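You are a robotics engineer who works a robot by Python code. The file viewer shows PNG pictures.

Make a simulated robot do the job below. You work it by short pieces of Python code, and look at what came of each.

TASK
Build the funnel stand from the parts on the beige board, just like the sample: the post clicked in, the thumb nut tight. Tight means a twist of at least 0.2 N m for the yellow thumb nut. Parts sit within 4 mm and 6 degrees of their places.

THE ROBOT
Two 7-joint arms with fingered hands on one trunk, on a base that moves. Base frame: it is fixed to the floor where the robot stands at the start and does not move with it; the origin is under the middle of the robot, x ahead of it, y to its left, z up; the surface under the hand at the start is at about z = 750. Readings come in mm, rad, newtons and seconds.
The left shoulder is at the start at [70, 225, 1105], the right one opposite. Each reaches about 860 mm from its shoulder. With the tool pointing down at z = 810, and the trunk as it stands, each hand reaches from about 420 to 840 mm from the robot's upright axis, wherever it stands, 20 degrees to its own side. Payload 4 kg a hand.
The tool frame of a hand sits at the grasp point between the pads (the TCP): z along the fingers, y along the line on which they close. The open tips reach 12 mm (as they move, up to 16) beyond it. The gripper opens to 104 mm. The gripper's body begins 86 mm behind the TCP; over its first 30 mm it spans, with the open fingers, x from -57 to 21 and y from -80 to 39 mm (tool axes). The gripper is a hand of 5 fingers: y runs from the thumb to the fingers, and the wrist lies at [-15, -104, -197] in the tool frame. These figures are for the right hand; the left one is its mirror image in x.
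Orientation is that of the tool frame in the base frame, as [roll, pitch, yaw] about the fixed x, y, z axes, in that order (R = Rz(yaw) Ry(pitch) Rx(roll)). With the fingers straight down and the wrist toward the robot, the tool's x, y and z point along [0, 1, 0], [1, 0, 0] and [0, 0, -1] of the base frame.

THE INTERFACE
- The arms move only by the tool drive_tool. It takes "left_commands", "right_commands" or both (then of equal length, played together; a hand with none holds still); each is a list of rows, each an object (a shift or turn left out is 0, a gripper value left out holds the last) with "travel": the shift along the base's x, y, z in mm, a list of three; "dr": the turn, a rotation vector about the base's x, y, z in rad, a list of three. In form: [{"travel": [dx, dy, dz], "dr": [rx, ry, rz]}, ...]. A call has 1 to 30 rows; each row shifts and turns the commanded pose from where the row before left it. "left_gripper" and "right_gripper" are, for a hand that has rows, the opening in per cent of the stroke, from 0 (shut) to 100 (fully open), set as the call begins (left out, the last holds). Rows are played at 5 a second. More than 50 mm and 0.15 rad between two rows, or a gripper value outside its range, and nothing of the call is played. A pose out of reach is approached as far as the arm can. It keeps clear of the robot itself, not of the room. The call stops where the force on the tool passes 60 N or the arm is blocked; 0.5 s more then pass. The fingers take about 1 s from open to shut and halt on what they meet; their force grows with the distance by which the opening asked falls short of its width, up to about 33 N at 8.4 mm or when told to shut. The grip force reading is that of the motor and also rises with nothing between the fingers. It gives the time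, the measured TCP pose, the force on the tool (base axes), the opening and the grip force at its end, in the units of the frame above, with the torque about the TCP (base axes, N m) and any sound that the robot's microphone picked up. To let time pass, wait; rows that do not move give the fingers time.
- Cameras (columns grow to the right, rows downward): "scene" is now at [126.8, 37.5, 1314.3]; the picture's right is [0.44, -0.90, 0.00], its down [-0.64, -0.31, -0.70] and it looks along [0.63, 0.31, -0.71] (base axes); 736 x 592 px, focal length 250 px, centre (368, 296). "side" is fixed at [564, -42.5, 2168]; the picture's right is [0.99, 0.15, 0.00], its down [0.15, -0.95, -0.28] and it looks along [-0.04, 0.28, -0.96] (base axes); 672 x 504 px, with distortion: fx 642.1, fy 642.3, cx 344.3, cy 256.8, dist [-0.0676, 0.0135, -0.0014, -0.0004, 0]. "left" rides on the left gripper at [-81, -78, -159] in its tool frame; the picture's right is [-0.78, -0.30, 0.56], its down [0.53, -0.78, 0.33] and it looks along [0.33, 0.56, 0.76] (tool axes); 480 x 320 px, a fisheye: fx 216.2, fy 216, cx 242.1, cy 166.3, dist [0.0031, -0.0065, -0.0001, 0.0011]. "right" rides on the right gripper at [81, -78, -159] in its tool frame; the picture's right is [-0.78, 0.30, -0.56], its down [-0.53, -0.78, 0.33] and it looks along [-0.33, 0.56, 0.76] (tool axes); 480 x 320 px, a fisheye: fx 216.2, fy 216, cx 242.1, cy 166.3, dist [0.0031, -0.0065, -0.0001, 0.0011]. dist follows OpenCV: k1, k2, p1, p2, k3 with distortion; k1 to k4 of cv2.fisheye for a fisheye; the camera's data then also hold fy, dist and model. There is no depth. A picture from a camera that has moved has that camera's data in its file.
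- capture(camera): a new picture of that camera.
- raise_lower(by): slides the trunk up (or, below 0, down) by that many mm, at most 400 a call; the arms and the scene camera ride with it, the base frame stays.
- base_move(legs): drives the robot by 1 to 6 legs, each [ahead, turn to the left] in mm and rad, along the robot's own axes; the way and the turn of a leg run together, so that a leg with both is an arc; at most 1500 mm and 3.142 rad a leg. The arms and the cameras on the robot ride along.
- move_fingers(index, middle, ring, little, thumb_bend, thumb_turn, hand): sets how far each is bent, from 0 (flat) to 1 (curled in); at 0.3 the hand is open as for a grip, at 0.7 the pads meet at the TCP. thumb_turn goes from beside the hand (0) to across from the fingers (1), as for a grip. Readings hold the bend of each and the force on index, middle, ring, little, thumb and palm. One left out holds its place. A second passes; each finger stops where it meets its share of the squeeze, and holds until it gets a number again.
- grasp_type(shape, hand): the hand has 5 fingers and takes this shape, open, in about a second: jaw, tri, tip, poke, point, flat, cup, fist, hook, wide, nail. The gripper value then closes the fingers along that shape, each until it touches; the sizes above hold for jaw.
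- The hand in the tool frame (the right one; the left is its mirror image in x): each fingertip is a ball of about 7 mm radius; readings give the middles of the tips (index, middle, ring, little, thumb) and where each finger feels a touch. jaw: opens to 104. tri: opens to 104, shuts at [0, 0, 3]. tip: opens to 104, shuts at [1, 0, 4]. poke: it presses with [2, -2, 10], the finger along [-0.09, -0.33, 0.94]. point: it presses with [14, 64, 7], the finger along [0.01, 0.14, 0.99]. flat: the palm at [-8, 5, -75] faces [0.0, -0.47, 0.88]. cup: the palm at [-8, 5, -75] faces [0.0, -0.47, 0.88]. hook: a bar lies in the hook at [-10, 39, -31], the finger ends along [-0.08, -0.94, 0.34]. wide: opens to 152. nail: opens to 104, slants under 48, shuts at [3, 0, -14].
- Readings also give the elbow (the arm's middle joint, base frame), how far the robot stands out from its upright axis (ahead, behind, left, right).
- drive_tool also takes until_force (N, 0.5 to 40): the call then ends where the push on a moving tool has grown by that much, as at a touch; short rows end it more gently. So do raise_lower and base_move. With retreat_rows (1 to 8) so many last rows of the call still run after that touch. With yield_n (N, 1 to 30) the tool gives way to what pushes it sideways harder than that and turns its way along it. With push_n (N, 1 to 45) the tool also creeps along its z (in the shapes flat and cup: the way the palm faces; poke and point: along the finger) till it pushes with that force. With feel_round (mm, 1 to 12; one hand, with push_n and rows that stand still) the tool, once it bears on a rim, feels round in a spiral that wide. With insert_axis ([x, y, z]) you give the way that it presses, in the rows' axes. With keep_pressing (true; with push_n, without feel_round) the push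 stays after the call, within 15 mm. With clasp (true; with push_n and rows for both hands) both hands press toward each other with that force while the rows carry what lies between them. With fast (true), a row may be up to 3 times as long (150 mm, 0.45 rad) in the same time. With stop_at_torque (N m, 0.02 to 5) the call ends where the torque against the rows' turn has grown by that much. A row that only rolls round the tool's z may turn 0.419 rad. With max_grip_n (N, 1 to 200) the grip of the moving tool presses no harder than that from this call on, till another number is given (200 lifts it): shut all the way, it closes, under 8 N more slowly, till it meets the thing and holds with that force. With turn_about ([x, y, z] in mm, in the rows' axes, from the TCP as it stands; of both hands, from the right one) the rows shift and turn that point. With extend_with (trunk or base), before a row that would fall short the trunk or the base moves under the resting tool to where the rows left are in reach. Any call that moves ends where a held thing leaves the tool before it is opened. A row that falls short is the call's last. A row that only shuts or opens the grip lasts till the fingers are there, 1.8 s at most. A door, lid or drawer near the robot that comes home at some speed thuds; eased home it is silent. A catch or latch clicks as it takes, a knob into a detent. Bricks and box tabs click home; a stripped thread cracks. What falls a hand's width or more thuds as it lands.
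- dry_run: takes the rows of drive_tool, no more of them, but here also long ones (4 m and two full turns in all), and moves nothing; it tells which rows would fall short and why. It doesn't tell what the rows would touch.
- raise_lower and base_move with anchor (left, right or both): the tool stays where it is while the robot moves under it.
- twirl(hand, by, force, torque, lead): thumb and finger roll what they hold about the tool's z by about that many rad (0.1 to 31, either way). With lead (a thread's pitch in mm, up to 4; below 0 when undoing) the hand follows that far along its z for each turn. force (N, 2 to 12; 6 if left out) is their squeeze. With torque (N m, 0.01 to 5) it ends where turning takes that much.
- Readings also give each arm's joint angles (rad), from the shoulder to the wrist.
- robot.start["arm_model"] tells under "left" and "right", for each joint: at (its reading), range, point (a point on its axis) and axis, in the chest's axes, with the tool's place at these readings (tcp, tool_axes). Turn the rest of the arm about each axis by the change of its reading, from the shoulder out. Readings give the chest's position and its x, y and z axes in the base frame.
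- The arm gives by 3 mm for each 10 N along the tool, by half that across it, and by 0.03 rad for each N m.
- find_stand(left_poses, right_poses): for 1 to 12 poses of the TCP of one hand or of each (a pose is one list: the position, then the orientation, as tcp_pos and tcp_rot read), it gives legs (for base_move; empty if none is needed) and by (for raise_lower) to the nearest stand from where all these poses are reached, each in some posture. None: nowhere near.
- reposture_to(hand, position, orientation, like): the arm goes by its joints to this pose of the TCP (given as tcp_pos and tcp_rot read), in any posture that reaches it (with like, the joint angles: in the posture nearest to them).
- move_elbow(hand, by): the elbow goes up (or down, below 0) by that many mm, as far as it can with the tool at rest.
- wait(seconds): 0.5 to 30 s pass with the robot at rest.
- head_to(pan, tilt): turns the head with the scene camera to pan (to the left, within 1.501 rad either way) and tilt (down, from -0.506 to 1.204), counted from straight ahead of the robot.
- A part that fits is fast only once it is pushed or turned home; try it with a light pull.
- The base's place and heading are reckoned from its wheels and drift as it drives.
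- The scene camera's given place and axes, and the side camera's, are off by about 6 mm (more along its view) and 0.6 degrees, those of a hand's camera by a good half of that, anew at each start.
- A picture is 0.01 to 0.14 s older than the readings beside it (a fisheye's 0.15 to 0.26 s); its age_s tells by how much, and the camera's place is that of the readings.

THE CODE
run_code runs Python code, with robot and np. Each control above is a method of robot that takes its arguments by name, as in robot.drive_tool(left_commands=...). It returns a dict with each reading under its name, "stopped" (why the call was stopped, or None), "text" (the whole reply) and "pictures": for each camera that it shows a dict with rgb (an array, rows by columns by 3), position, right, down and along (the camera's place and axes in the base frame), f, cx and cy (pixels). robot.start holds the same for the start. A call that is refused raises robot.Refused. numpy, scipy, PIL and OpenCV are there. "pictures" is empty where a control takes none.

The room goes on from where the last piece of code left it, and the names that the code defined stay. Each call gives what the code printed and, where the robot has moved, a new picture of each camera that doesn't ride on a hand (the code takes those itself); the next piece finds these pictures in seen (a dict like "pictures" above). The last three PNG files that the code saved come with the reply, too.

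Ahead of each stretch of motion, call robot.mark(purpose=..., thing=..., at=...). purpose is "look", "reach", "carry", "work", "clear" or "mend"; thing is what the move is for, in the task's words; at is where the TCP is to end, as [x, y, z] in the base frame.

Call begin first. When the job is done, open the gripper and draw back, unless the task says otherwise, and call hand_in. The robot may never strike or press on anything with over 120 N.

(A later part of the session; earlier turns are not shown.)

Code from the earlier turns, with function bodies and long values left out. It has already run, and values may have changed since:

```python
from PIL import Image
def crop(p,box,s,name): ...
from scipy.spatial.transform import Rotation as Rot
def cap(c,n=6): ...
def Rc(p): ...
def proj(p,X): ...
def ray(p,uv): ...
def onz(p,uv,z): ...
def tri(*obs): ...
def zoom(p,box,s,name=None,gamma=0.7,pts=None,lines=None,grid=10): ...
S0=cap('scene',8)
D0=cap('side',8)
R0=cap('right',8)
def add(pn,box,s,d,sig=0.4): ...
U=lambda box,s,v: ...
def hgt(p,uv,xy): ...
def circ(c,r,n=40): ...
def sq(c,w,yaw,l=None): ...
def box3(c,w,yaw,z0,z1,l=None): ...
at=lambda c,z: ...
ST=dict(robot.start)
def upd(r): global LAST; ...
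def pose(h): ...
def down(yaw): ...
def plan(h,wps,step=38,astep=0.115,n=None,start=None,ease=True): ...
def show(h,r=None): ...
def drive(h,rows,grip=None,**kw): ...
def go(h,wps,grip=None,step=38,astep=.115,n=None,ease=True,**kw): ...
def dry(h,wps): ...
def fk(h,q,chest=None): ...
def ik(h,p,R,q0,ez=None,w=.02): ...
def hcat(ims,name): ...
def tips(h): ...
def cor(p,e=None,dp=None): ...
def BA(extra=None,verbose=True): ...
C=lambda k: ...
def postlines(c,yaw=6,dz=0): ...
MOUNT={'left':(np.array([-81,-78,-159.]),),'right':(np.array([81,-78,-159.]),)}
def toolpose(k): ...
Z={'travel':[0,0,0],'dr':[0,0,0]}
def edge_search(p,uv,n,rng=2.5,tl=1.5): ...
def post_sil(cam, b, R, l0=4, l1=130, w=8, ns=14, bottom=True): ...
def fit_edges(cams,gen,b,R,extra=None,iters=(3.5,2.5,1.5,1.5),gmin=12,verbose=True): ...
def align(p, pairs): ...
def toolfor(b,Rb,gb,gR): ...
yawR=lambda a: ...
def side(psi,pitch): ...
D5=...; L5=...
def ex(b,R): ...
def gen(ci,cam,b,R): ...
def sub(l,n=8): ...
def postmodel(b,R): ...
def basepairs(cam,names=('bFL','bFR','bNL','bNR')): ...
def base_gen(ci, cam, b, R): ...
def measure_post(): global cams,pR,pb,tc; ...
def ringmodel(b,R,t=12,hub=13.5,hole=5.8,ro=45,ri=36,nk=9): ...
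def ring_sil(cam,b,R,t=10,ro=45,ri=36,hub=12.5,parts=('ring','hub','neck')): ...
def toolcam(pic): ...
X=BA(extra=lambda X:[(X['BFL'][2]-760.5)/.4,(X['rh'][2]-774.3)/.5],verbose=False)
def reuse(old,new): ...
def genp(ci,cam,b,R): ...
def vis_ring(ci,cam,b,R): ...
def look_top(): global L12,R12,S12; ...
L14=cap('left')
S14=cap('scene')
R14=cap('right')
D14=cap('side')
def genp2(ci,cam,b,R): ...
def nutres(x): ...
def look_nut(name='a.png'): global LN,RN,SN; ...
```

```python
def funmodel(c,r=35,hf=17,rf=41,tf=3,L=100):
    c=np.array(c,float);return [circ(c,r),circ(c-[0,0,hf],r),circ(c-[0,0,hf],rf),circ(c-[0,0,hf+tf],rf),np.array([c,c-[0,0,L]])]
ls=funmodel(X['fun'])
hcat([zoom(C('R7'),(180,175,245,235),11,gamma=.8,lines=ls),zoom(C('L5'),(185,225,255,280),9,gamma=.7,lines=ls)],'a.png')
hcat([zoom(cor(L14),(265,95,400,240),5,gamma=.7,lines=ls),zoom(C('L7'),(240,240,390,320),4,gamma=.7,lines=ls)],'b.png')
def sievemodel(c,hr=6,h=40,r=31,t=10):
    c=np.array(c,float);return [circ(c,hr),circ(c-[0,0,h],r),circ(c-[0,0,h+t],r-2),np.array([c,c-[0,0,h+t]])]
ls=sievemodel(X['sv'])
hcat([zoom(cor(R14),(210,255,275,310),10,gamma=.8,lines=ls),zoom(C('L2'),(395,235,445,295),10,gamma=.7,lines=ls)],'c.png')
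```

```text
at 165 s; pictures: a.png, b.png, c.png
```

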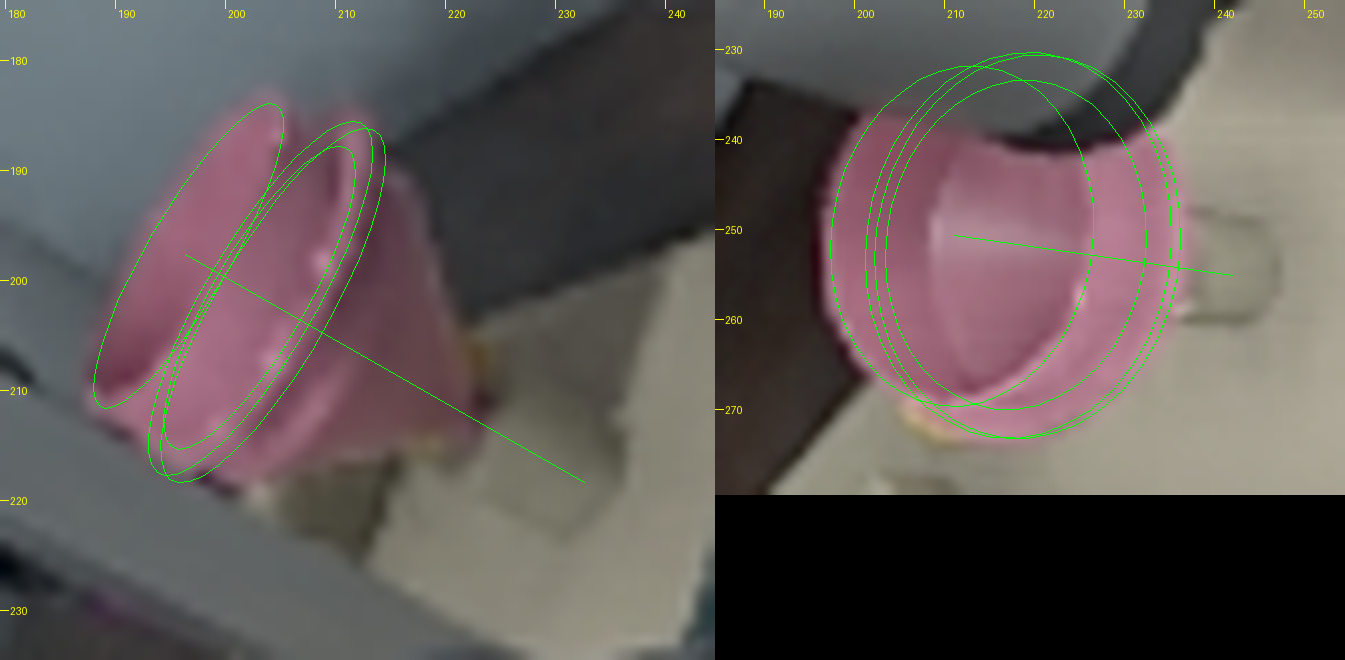

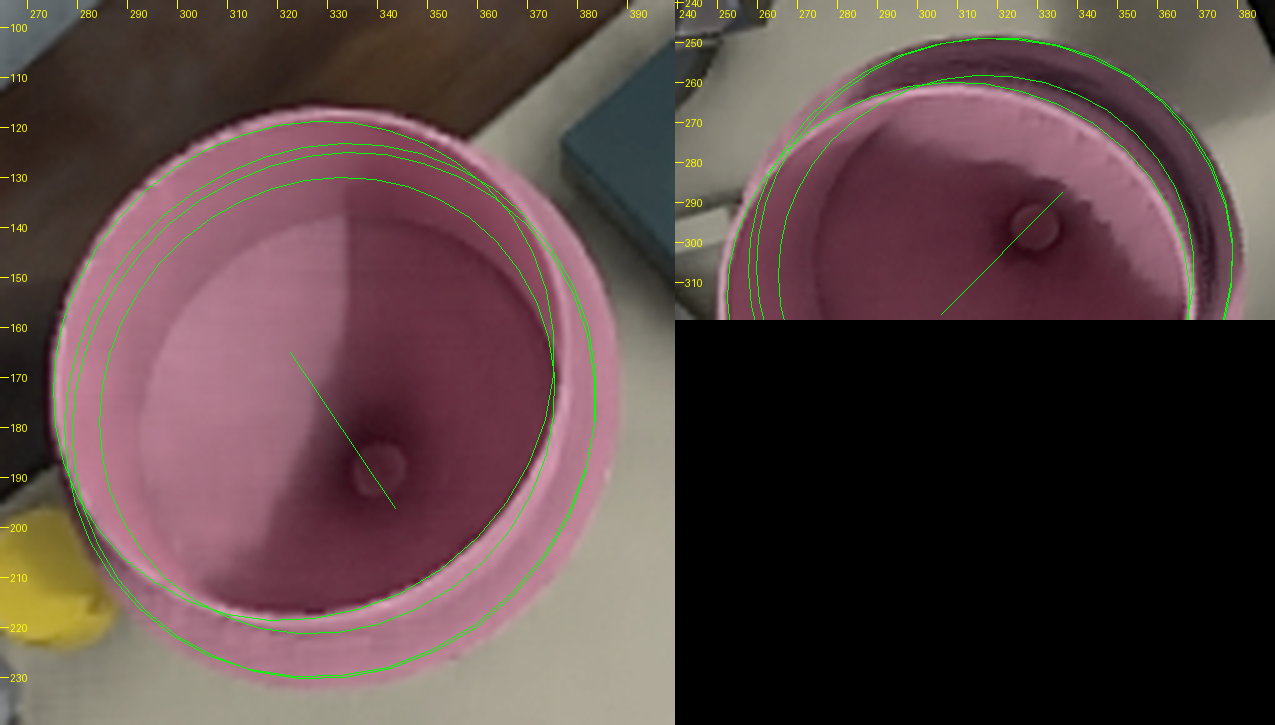

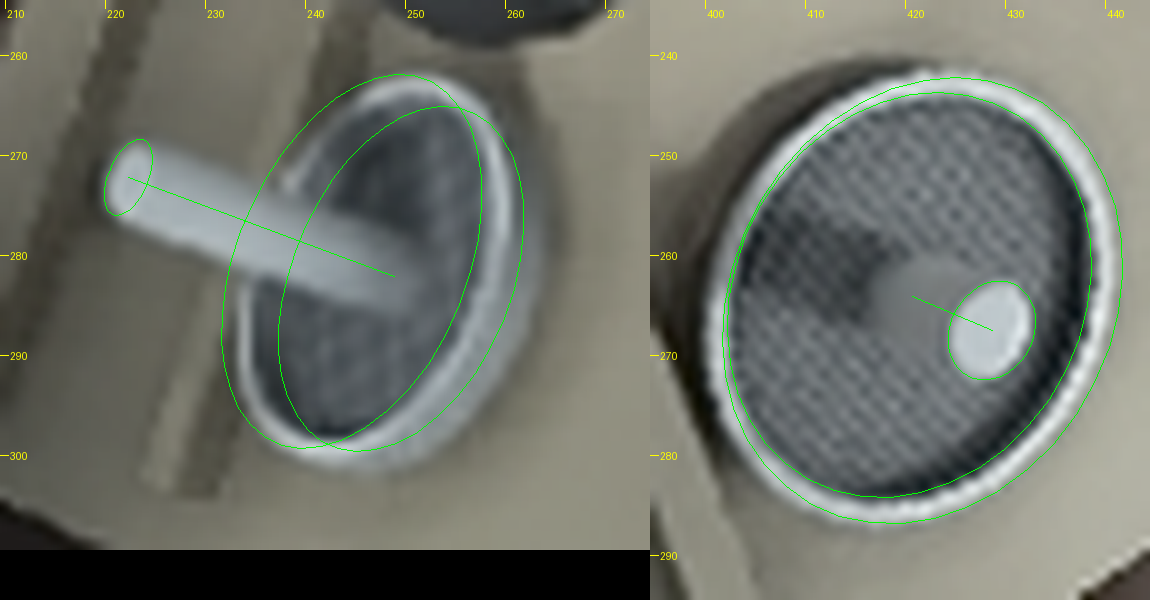

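```python
def best(h,pic=None):
    p,R=pose(h);P=[p,fk(h,ST[h+'_joint angles'])[0]]
    pic=pic or robot.capture(camera=h)['pictures'][h]
    P.append(pic['position']-R.apply(MOUNT[h][0]));p=np.mean(P,0);ST[h+'_tcp_pos']=list(p);return p
print(best('left'),best('right'))
robot.mark(purpose='clear',thing='thumb nut',at=[510,108,1040])
p,R=pose('left');pr,Rr_=pose('right')
l1=[Z,Z]+plan('left',[([510,108,1040],None)],n=3)
r1=[Z,Z]+plan('right',[(pr+[5,-50,0],None)],n=3)
upd(robot.drive_tool(left_commands=l1,right_commands=r1,left_gripper=87,right_gripper=50,max_grip_n=200));show('left');show('right')
robot.mark(purpose='reach',thing='funnel',at=[587,246.7,858.5])
best('left');best('right')
lr=plan('left',[([560,228,1022],down(-58)),([584,246,950],down(-50)),([587,246.7,895],down(-50))],n=10)
rr=plan('right',[([524,-35,905],side(96,0))],n=5)+[Z]*5
d=robot.dry_run(left_commands=lr,right_commands=rr);print(len(lr),d['text'][:60])
upd(robot.drive_tool(left_commands=lr,right_commands=rr));show('left');show('right');print(ST['left_fingertips'])
L18=cap('left');S18=cap('scene');R18=cap('right');D18=cap('side')
fc=np.array([587,246.7,861.]);ls=funmodel(fc,36,15,43)
zoom(cor(L18),(170,110,370,300),6,'a.png',gamma=.6,lines=ls,pts=tips('left'))
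zoom(cor(R18),(100,100,280,290),6,'b.png',gamma=.7,lines=ls,pts=tips('left'))
```

```text
[ 509.22  104.   1003.9 ] [510.51 100.98 889.56]
left t 167.4 pos [ 510.1  108.5 1039. ] rpy [ -2.15   0.34 -76.54] F [0.0, 0.3, -1.1] T [0.03, -0.03, 0.01] w 94.1 gf 0.0 ff [0.0, 0.1, 0.0, 0.0, 0.1, 0.0] elbow [307.1, 450.9, 1154.4] stopped None
    left joints allow a turn about the tool's z of [2.443, -3.665]
    right joints allow a turn about the tool's z of [6.283, -2.443]
right t 167.4 pos [514.1  50.5 889.3] rpy [-45.76 -89.84  50.83] F [0.3, 0.8, 0.4] T [0.03, 0.0, -0.02] w 51.4 gf 0.0 ff [0.1, 0.0, 0.0, 0.0, 0.0, 0.0] elbow [260.8, -413.0, 915.1] stopped None
    left joints allow a turn about the tool's z of [2.443, -3.665]
    right joints allow a turn about the tool's z of [6.283, -2.443]
10 every row is in reach
left fingertips at the last pose, as n
left t 169.8 pos [587.4 245.7 895.9] rpy [  0.21   0.11 -50.12] F [0.5, 0.7, 0.5] T [-0.01, -0.04, 0.01] w 94.1 gf 0.2 ff [0.0, 0.1, 0.0, 0.0, 0.0, 0.1] elbow [263.4, 492.6, 1101.6] stopped None
    left joints allow a turn about the tool's z of [2.443, -3.316]
    right joints allow a turn about the tool's z of [0.873, -2.443]
right t 169.8 pos [524.3 -34.  906. ] rpy [-43.29 -89.78  49.06] F [1.1, -0.2, -0.2] T [0.0, 0.0, -0.01] w 51.4 gf 0.1 ff [0.1, 0.1, 0.0, 0.1, 0.0, 0.0] elbow [267.4, -470.4, 1006.4] stopped None
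    left joints allow a turn about the tool's z of [2.443, -3.316]
    right joints allow a turn about the tool's z of [0.873, -2.443]
[[-0.8, 51.6, 4.4], [8.3, -2.5, -48.7], [24.8, -6.9, -55.8], [36.1, -8.5, -63.0], [0.0, -53.8, 3.3]]
at 170 s; pictures: scene, side, a.png, b.png
```

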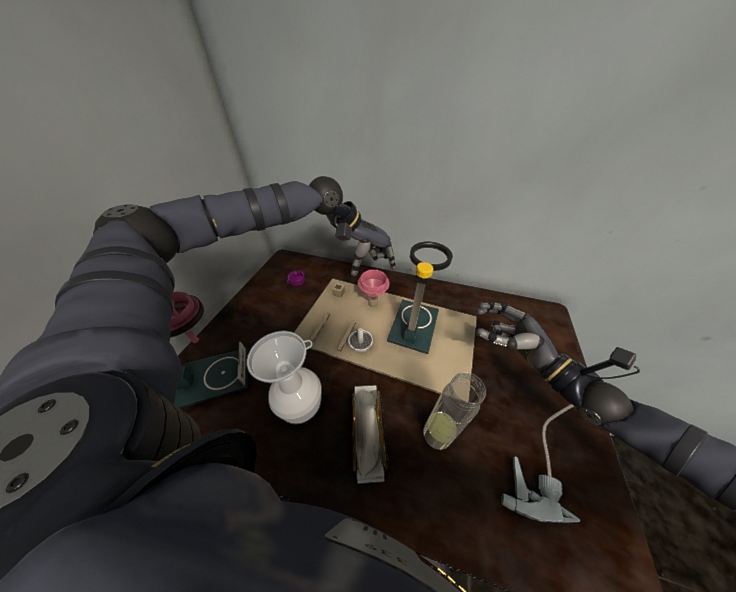

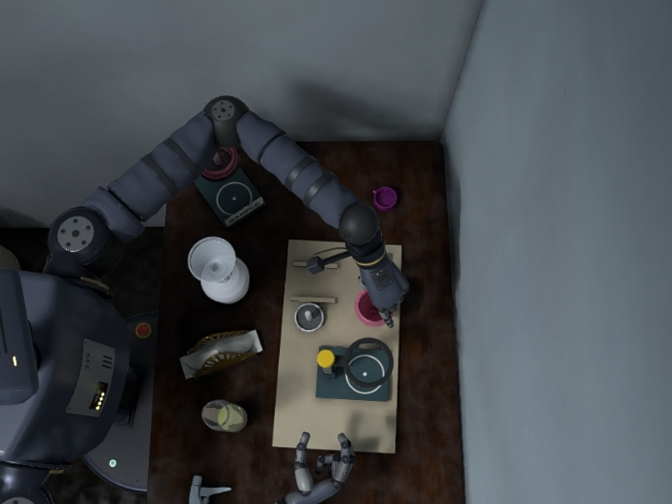

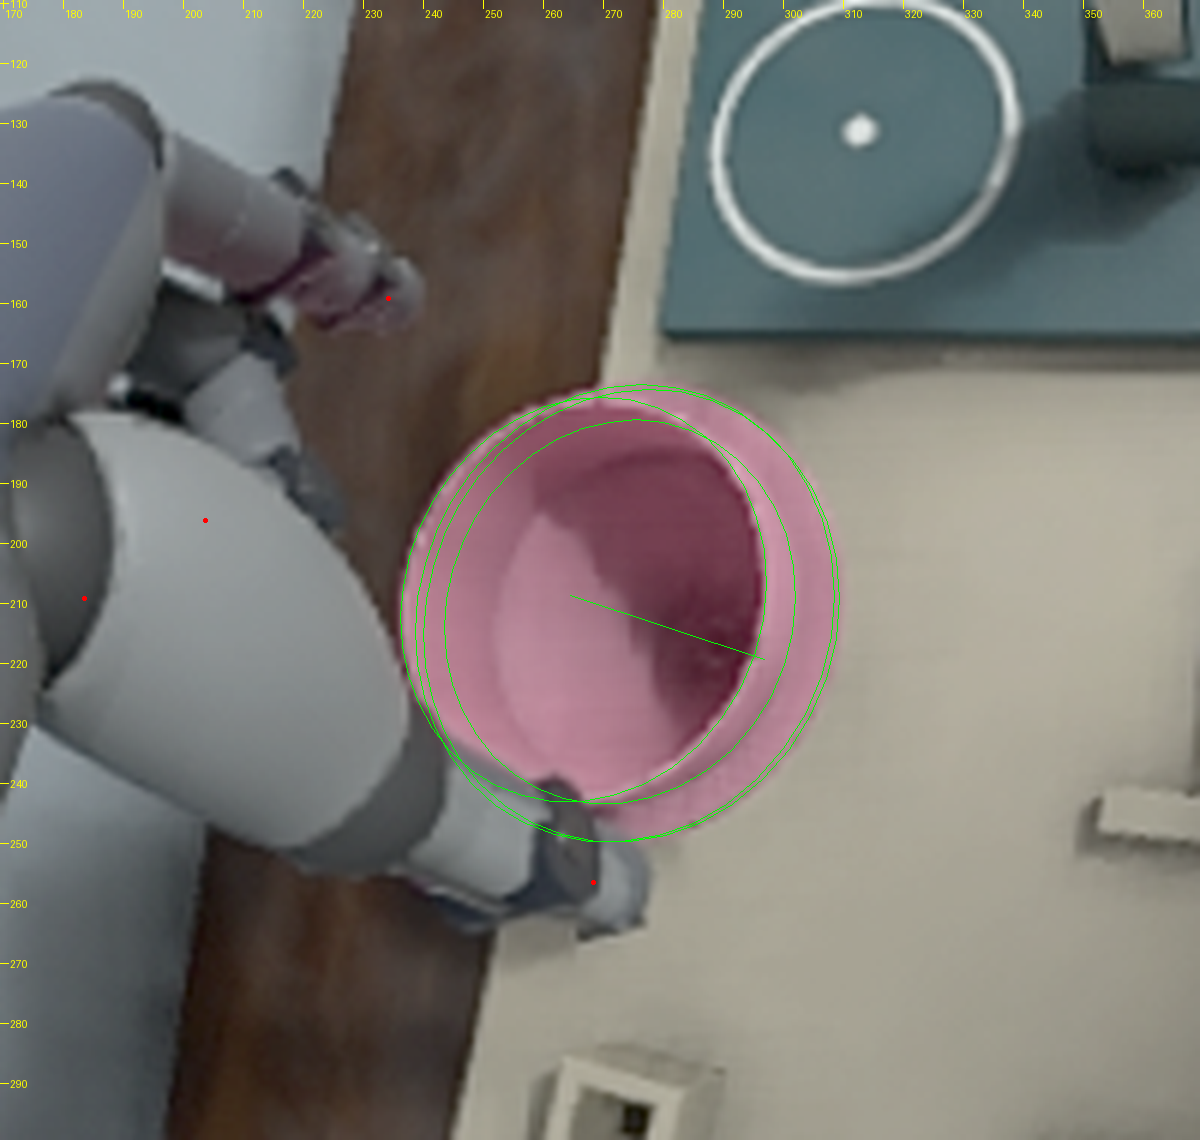

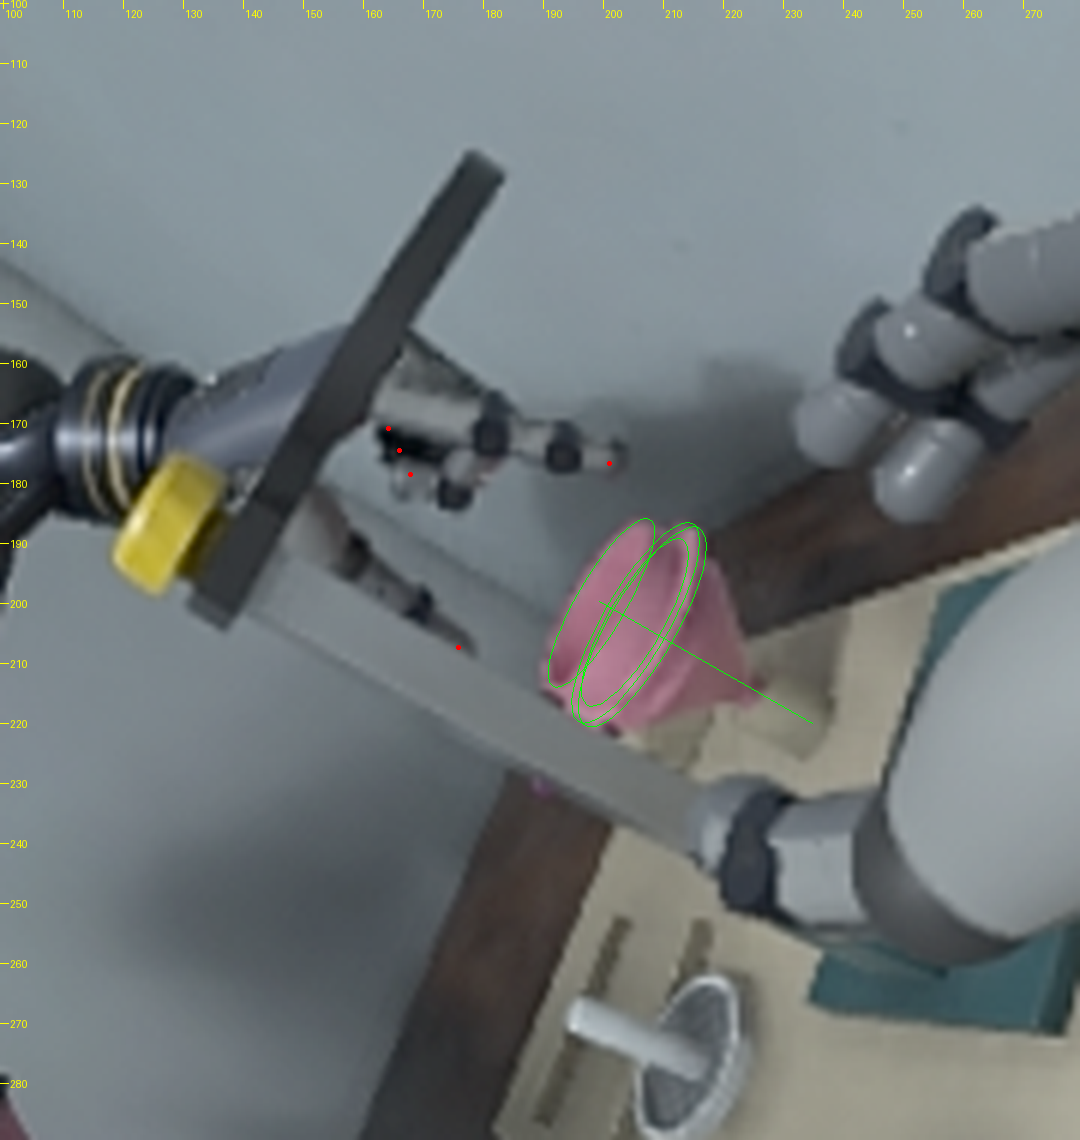

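```python
hcat([zoom(p,(480,380,610,555),4,gamma=.6) for p in (S0,S14,S18)],'a.png')
hcat([zoom(p,(160,455,290,504),5,gamma=.6) for p in (D0,D5)],'b1.png')
hcat([zoom(p,(160,455,290,504),5,gamma=.6) for p in (D14,D18)],'b2.png')
a=Image.open('b1.png');b=Image.open('b2.png');o=Image.new('RGB',(a.width,a.height*2));o.paste(a,(0,0));o.paste(b,(0,a.height));o.save('b.png')
import os;os.remove('b1.png');os.remove('b2.png')
hcat([zoom(R0,(170,255,260,320),6,gamma=.6),zoom(L5,(400,90,480,210),6,gamma=.6)],'c.png')
```

```text
at 170 s; pictures: a.png, b.png, c.png
```

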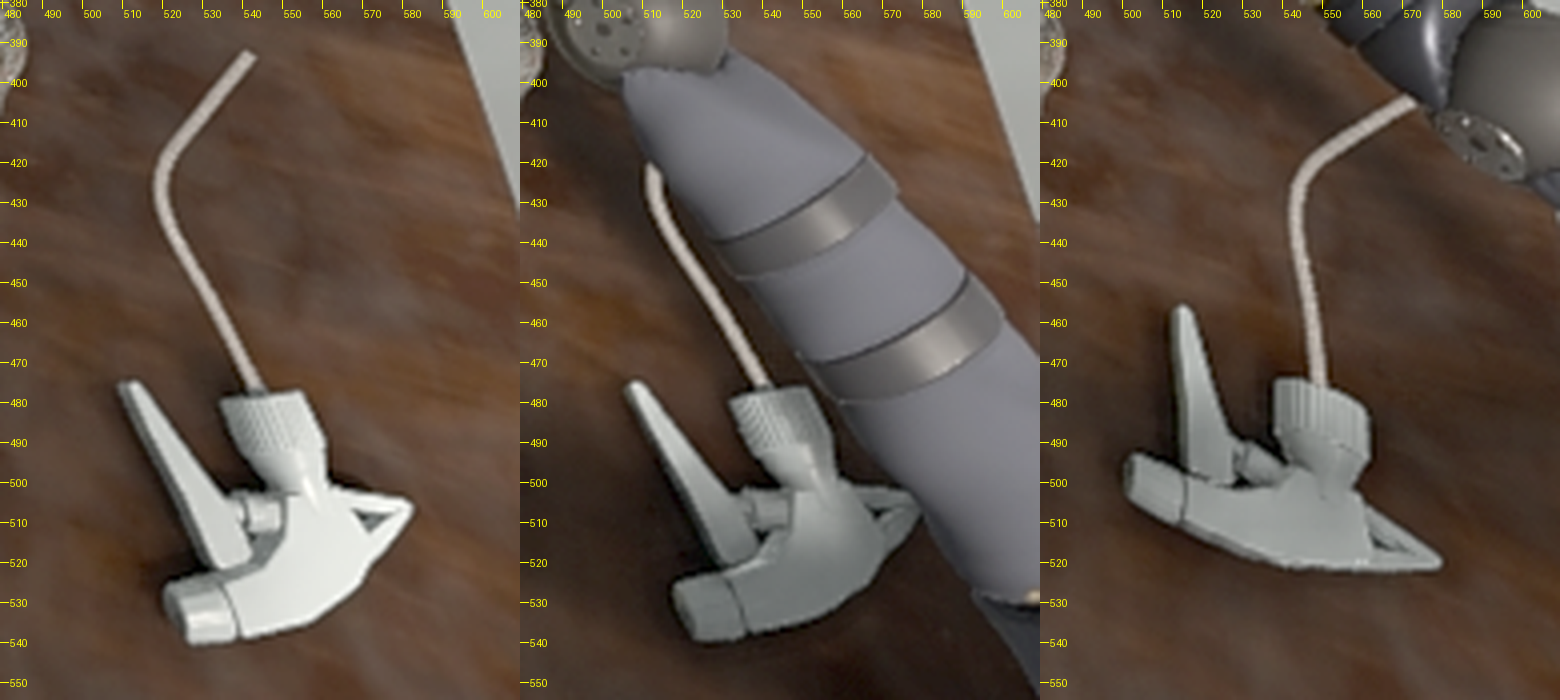

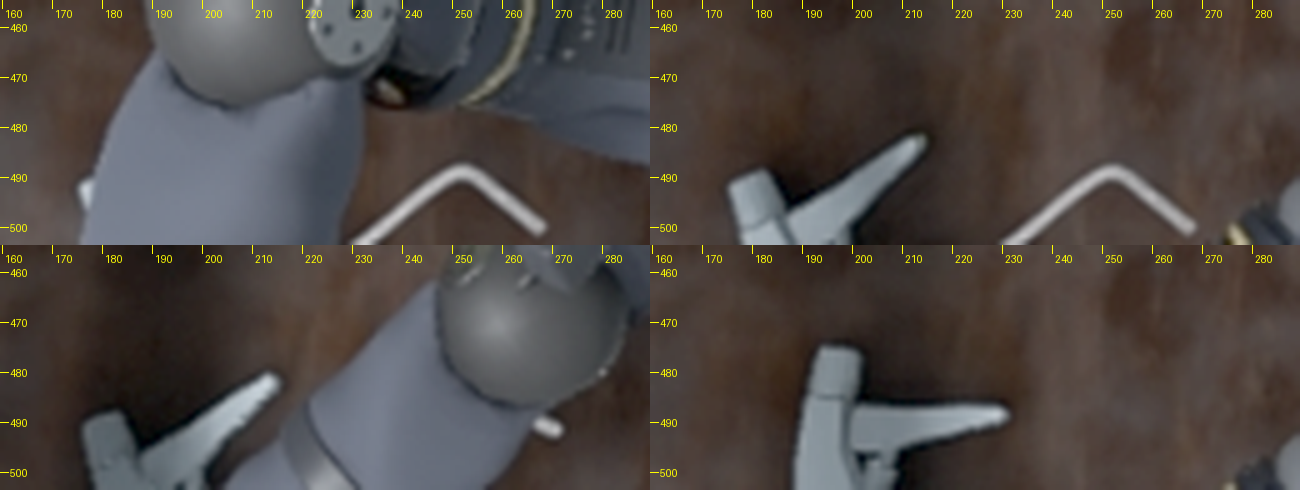

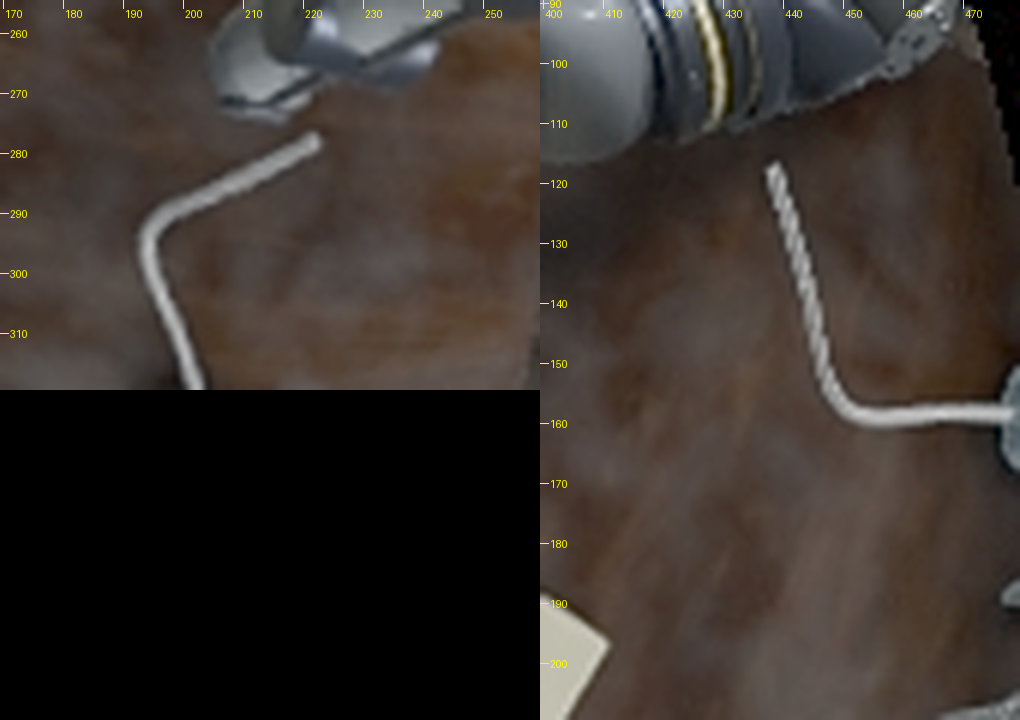

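```python
s0,s18,d5,d18=C('S0'),cor(S18),C('D5'),cor(D18)
bs=(480,380);bd=(160,455)
A0={k:U(bs,4,v) for k,v in dict(trig=(128,383),noz=(175,618),bend=(160,185),end=(250,55),back=(412,508),cap=(257,392)).items()}
A1={k:U(bs,4,v) for k,v in dict(trig=(142,308),noz=(90,478),bend=(258,180),end=(372,102),back=(400,562),cap=(280,387)).items()}
B0={k:U(bd,5,v) for k,v in dict(trig=(271,141),noz=(98,178),bend=(461,171),end=(541,229)).items()}
B1={k:U(bd,5,v) for k,v in dict(trig=(355,169),noz=(190,103)).items()}
P0_={};P1_={}
for k in B0:
    P0_[k],e=tri((s0,A0[k]),(d5,B0[k]));print('old',k,P0_[k],e)
print('end by R0',tri((s0,A0['end']),(d5,B0['end']),(C('R0'),U((170,255),6,(318,140))),(C('L5'),U((400,90),6,(773-540,165)))))
print('bend by R0',tri((s0,A0['bend']),(d5,B0['bend']),(C('R0'),U((170,255),6,(149,228))),(C('L5'),U((400,90),6,(850-540,412)))))
for k in B1:
    P1_[k],e=tri((s18,A1[k]),(d18,B1[k]));print('new',k,P1_[k],e)
for z in (775,785):
    a=np.array([onz(s0,A0[k],P0_[k][2] if k in P0_ else z) for k in A0]);b=np.array([onz(s18,A1[k],P0_[k][2] if k in P0_ else z) for k in A0])
    Rr_,rs=Rot.align_vectors(b-b.mean(0),a-a.mean(0));print(np.degrees(Rr_.as_rotvec()),rs,b.mean(0)-a.mean(0));print(a,b)
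print(onz(s0,(600,520),752),onz(s0,(663,590),752),onz(s0,(612,440),752))
Image.fromarray(((S18['rgb']/255)**.6*255).astype(np.uint8)).resize((1472,1184),Image.BICUBIC).save('a.png')
```

```text
old trig [ 310.36 -157.49  769.08] [array([-0.2, -0.2]), array([-0.1,  0.2])]
old noz [ 239.31 -184.76  756.86] [array([-0.3, -0.4]), array([-0.2,  0.2])]
old bend [ 393.12 -155.6   793.83] [array([-0.6, -0.5]), array([-0.4,  0.6])]
old end [ 436.16 -165.35  860.69] [array([-0.1, -0.1]), array([-0.1,  0.1])]
end by R0 (array([ 436.07, -165.21,  861.16]), [array([-0.1, -0.2]), array([-0.2,  0.1]), array([0.5, 0. ]), array([-0.1,  0.6])])
bend by R0 (array([ 391.32, -154.96,  795.78]), [array([-0.6, -0.1]), array([-1.3,  0.1]), array([0.1, 0.7]), array([-1.8, -1. ])])
new trig [ 346.37 -163.19  765.25] [array([-0.1, -0.1]), array([-0.1,  0.1])]
new noz [ 271.42 -149.3   757.93] [array([-0.4, -0.5]), array([-0.3,  0.4])]
[ -2.91  -2.49 -28.27] 16.00424852417807 [ 13.09 -11.1    0.  ]
[[ 310.24 -157.78  769.08]
 [ 239.05 -185.21  756.86]
 [ 392.71 -156.72  793.83]
 [ 436.1  -165.54  860.69]
 [ 313.92 -264.54  775.  ]
 [ 329.55 -207.04  775.  ]] [[ 344.75 -161.99  769.08]
 [ 271.34 -150.44  756.86]
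 [ 416.78 -199.86  793.83]
 [ 437.43 -215.02  860.69]
 [ 293.13 -259.26  775.  ]
 [ 336.7  -216.85  775.  ]]
[ -3.    -2.39 -28.33] 16.98929905396217 [ 13.14 -11.09   0.  ]
[[ 310.24 -157.78  769.08]
 [ 239.05 -185.21  756.86]
 [ 392.71 -156.72  793.83]
 [ 436.1  -165.54  860.69]
 [ 310.41 -258.89  785.  ]
 [ 325.75 -202.47  785.  ]] [[ 344.75 -161.99  769.08]
 [ 271.34 -150.44  756.86]
 [ 416.78 -199.86  793.83]
 [ 437.43 -215.02  860.69]
 [ 290.01 -253.73  785.  ]
 [ 332.78 -212.11  785.  ]]
[ 314.67 -302.15  752.  ] [ 264.75 -374.05  752.  ] [ 466.78 -341.35  752.  ]
at 170 s; pictures: a.png
```

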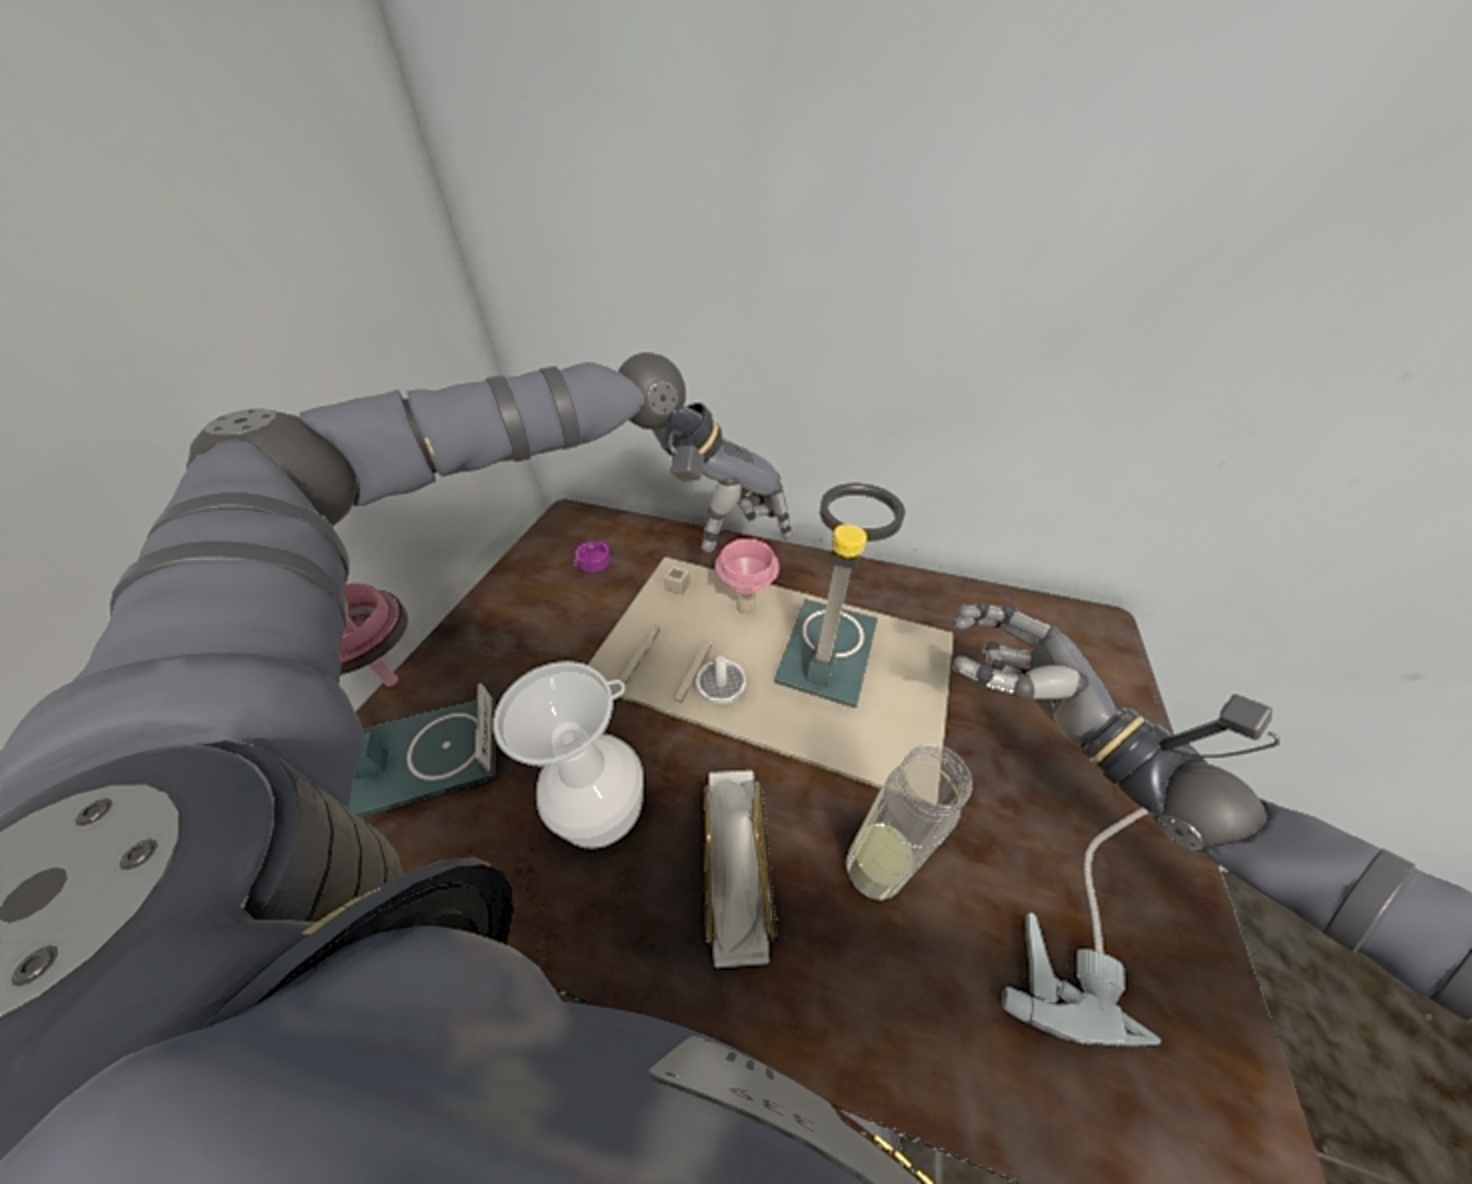

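```python
upd(robot.move_elbow(hand='left',by=60));show('left')
print(best('left'))
go('left',[([587,246.7,858.5],down(-50))],step=14)
print(best('left'))
L19=cap('left');t19=toolcam(L19)
ls=[circ([0,0,-2.5],36),circ([0,0,12.5],43)]
zoom(t19,(170,130,330,280),7,'a.png',gamma=.6,lines=ls,pts=np.array(ST['left_fingertips']))
```

```text
left t 170.9 pos [587.4 245.2 896.3] rpy [  0.21   0.   -50.01] F [0.8, -0.9, 0.5] T [0.0, -0.01, -0.01] w 94.1 gf 0.0 ff [0.1, 0.0, 0.0, 0.1, 0.0, 0.0] elbow [265.7, 480.2, 1161.2] stopped None
[586.62 245.41 895.65]
left t 172.2 pos [586.9 247.6 859. ] rpy [  0.21   0.11 -50.01] F [-0.2, -0.1, 0.4] T [0.0, 0.01, 0.0] w 94.1 gf 0.0 ff [0.0, 0.0, 0.0, 0.0, 0.0, 0.0] elbow [273.1, 481.5, 1144.4] stopped None
    left joints allow a turn about the tool's z of [2.443, -0.175]
[586.15 247.4  858.6 ]
at 172 s; pictures: scene, side, a.png
```

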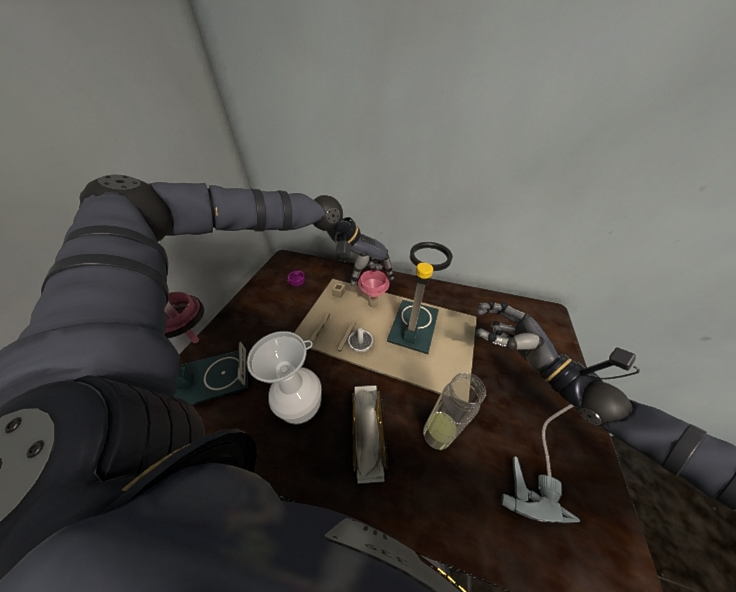

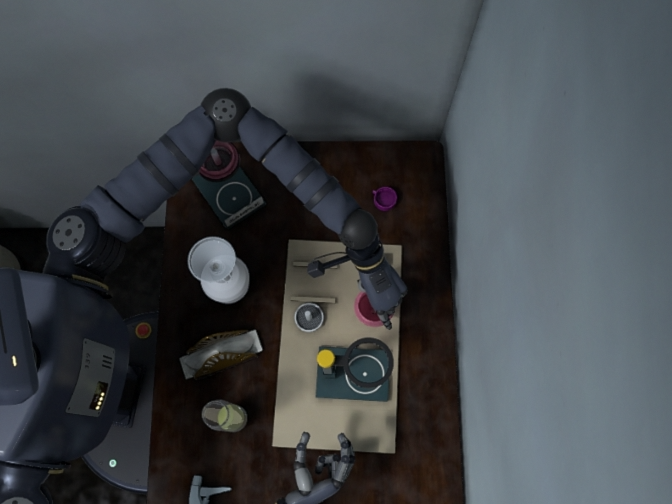

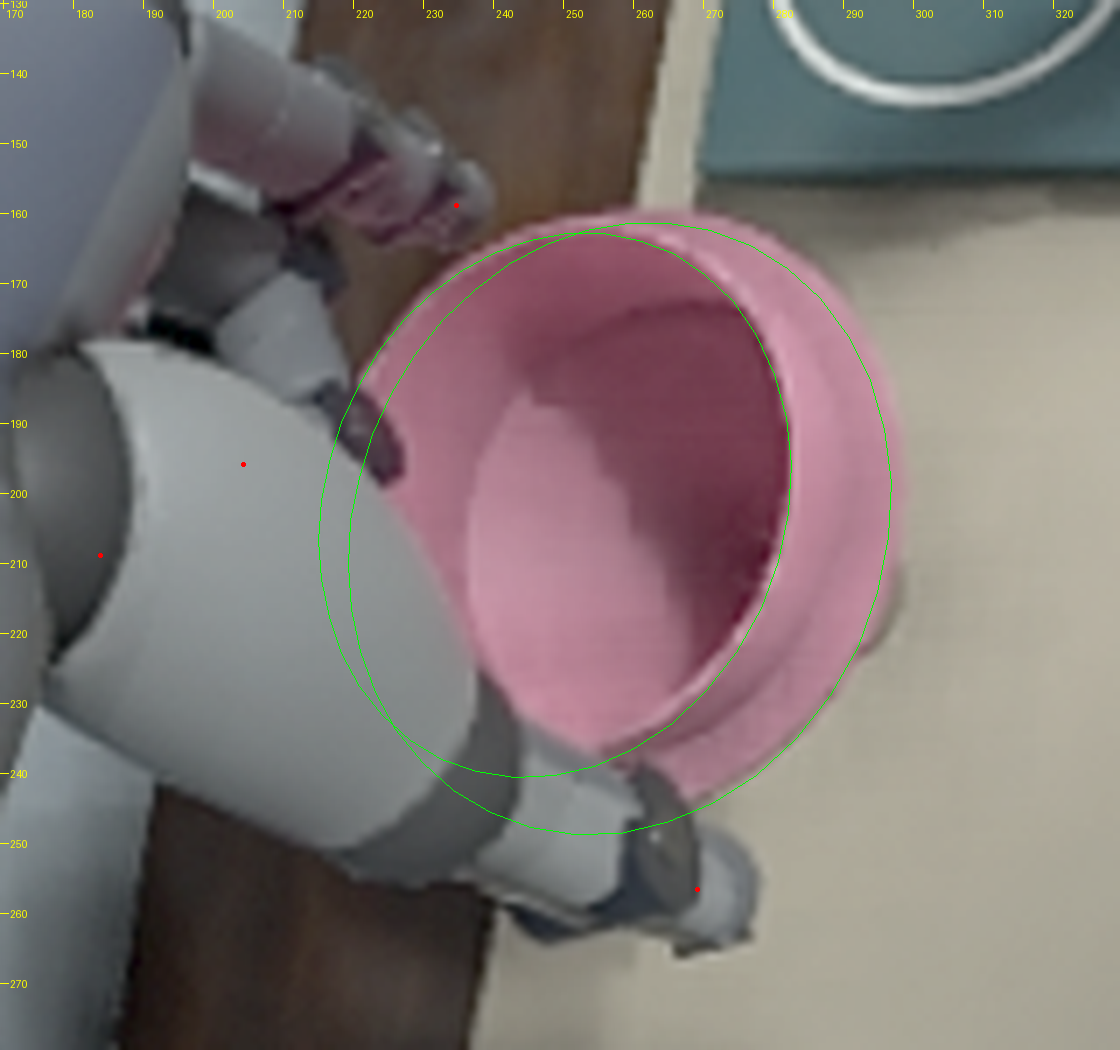

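```python
drive('left',[{'travel':[0.3,-1,0],'dr':[0,0,0]},Z,Z,Z,Z],grip=0,max_grip_n=10);print(ST['left_fingertips'],LAST.get('left_touch'))
cams=[cor(S18),cor(D18),cor(R18)]
def vr(ci,cam,b,R):
    out=ring_sil(cam,b,R,10.5,45,37,12.5,parts=('ring',))
    if ci==2: out=[o for i,o in enumerate(out) if i%2==0 and o[0][0]>95]
    return out
rb,rR=fit_edges(cams,vr,np.array([508.7,103.6,988]),yawR(5.4),lambda b,R:(b-[508.7,103.6,988])/[1.5,.7,2],iters=(2,1.5),gmin=6)
rc=rb+rR.apply([80,0,0]);print('ring centre',rc)
ls=ringmodel(rb,rR,t=10.5,hub=12.5,hole=5.5,ri=37)
L20=cap('left');t20=toolcam(L20)
hcat([zoom(cams[0],(400,232,460,290),10,gamma=.6,lines=ls),zoom(cams[1],(308,330,400,405),8,gamma=.6,lines=ls)],'b.png')
zoom(t20,(170,130,330,280),7,'a.png',gamma=.6,lines=[circ([0,0,-2.5],36),circ([0,0,12.5],43)],pts=np.array(ST['left_fingertips']))
```

```text
left t 173.7 pos [586.4 246.9 858.3] rpy [  0.15   0.17 -50.06] F [0.1, -0.2, 0.6] T [0.02, 0.03, 0.04] w 73.3 gf 2.1 ff [0.6, 0.0, 0.1, 0.1, 0.9, 0.0] elbow [272.8, 482.6, 1145.9] stopped None
    left joints allow a turn about the tool's z of [2.443, -0.175]
[[0.4, 41.9, 5.2], [8.3, -2.5, -48.7], [24.8, -6.9, -55.8], [36.1, -8.5, -63.0], [-0.3, -40.6, 3.6]] [[1.1, 37.1, 4.5], None, None, None, [-0.5, -35.5, 5.8]]
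fit [507.97 103.59 987.66] [-1.04 -0.07  5.29] n [52, 51, 12] rms 0.3531221948663181 sd [0.2  0.7  0.74 0.72 0.7  0.9 ]
ring centre [587.63 110.97 987.75]
at 174 s; pictures: scene, side, b.png, a.png
```

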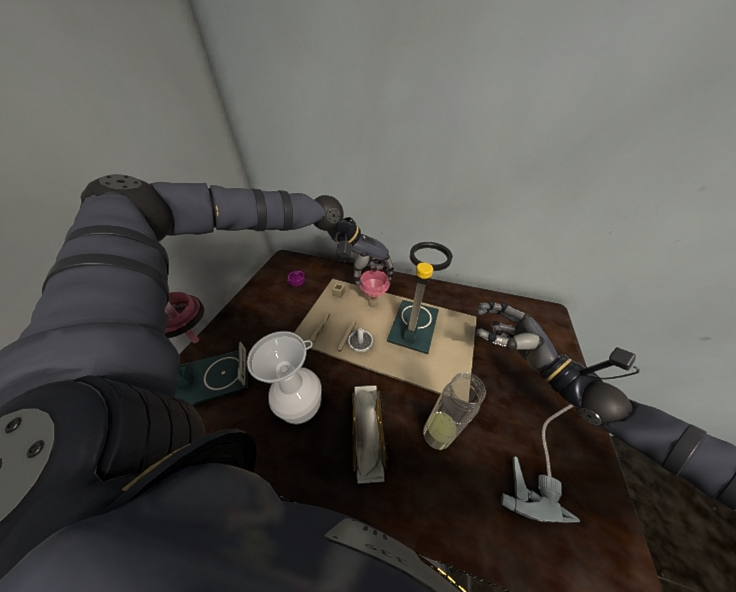

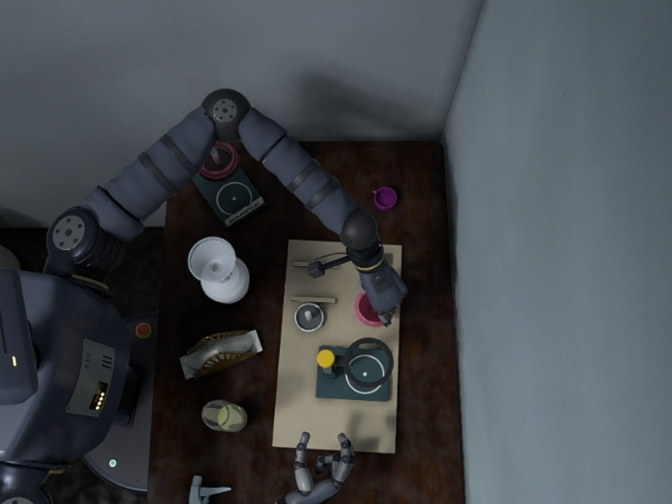

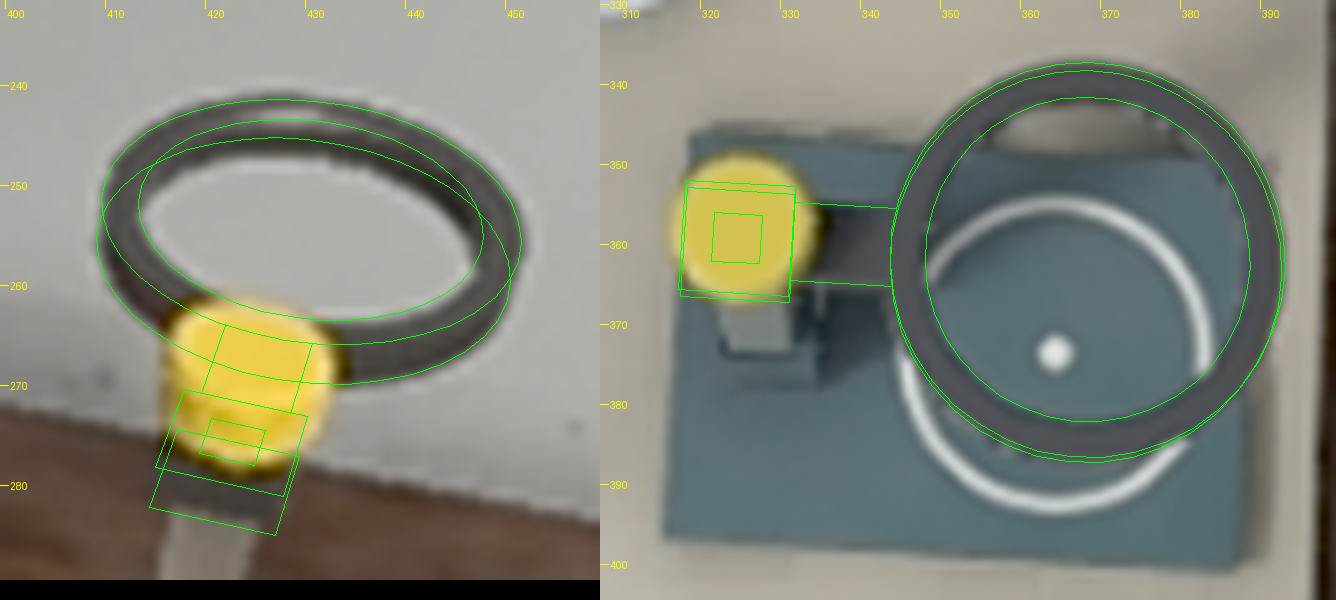

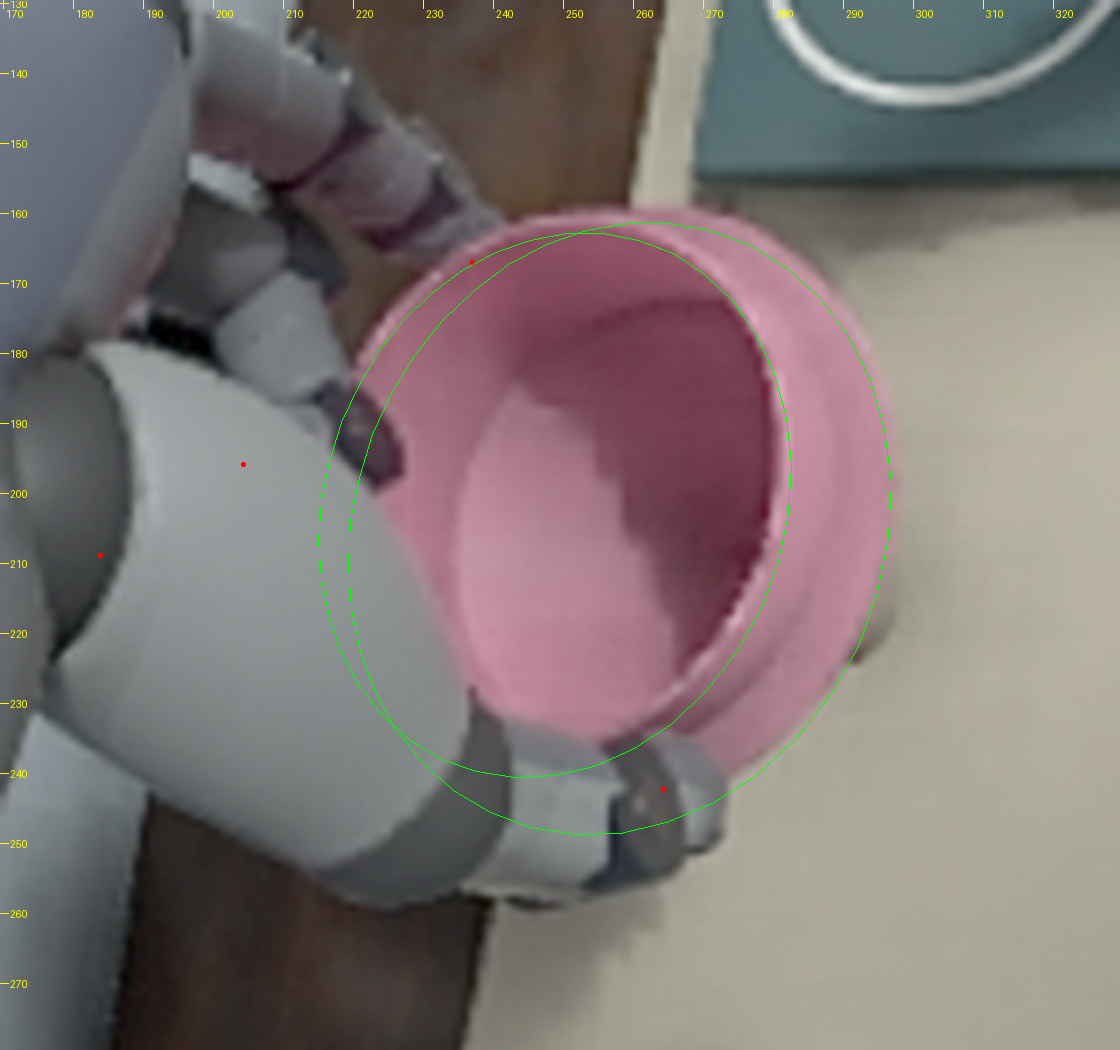

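```python
drive('left',[Z,Z,Z],grip=0,max_grip_n=10);print(ST['left_fingertips'],LAST.get('left_touch'))
```

```text
left t 174.8 pos [586.4 247.  858.2] rpy [  0.21   0.17 -50.06] F [0.3, 0.0, -0.7] T [0.02, 0.03, -0.01] w 68.3 gf 9.9 ff [8.2, 0.0, 0.0, 0.0, 8.7, 0.0] elbow [272.8, 482.6, 1145.9] stopped None
    left joints allow a turn about the tool's z of [2.443, -0.175]
[[0.5, 42.0, 4.6], [7.9, -3.8, -56.5], [25.1, -6.7, -62.1], [36.2, -7.3, -67.6], [-0.8, -39.0, 3.1]] [[0.1, 36.8, 3.2], None, None, None, [-0.8, -34.6, 3.1]]
at 175 s; pictures: scene, side
```

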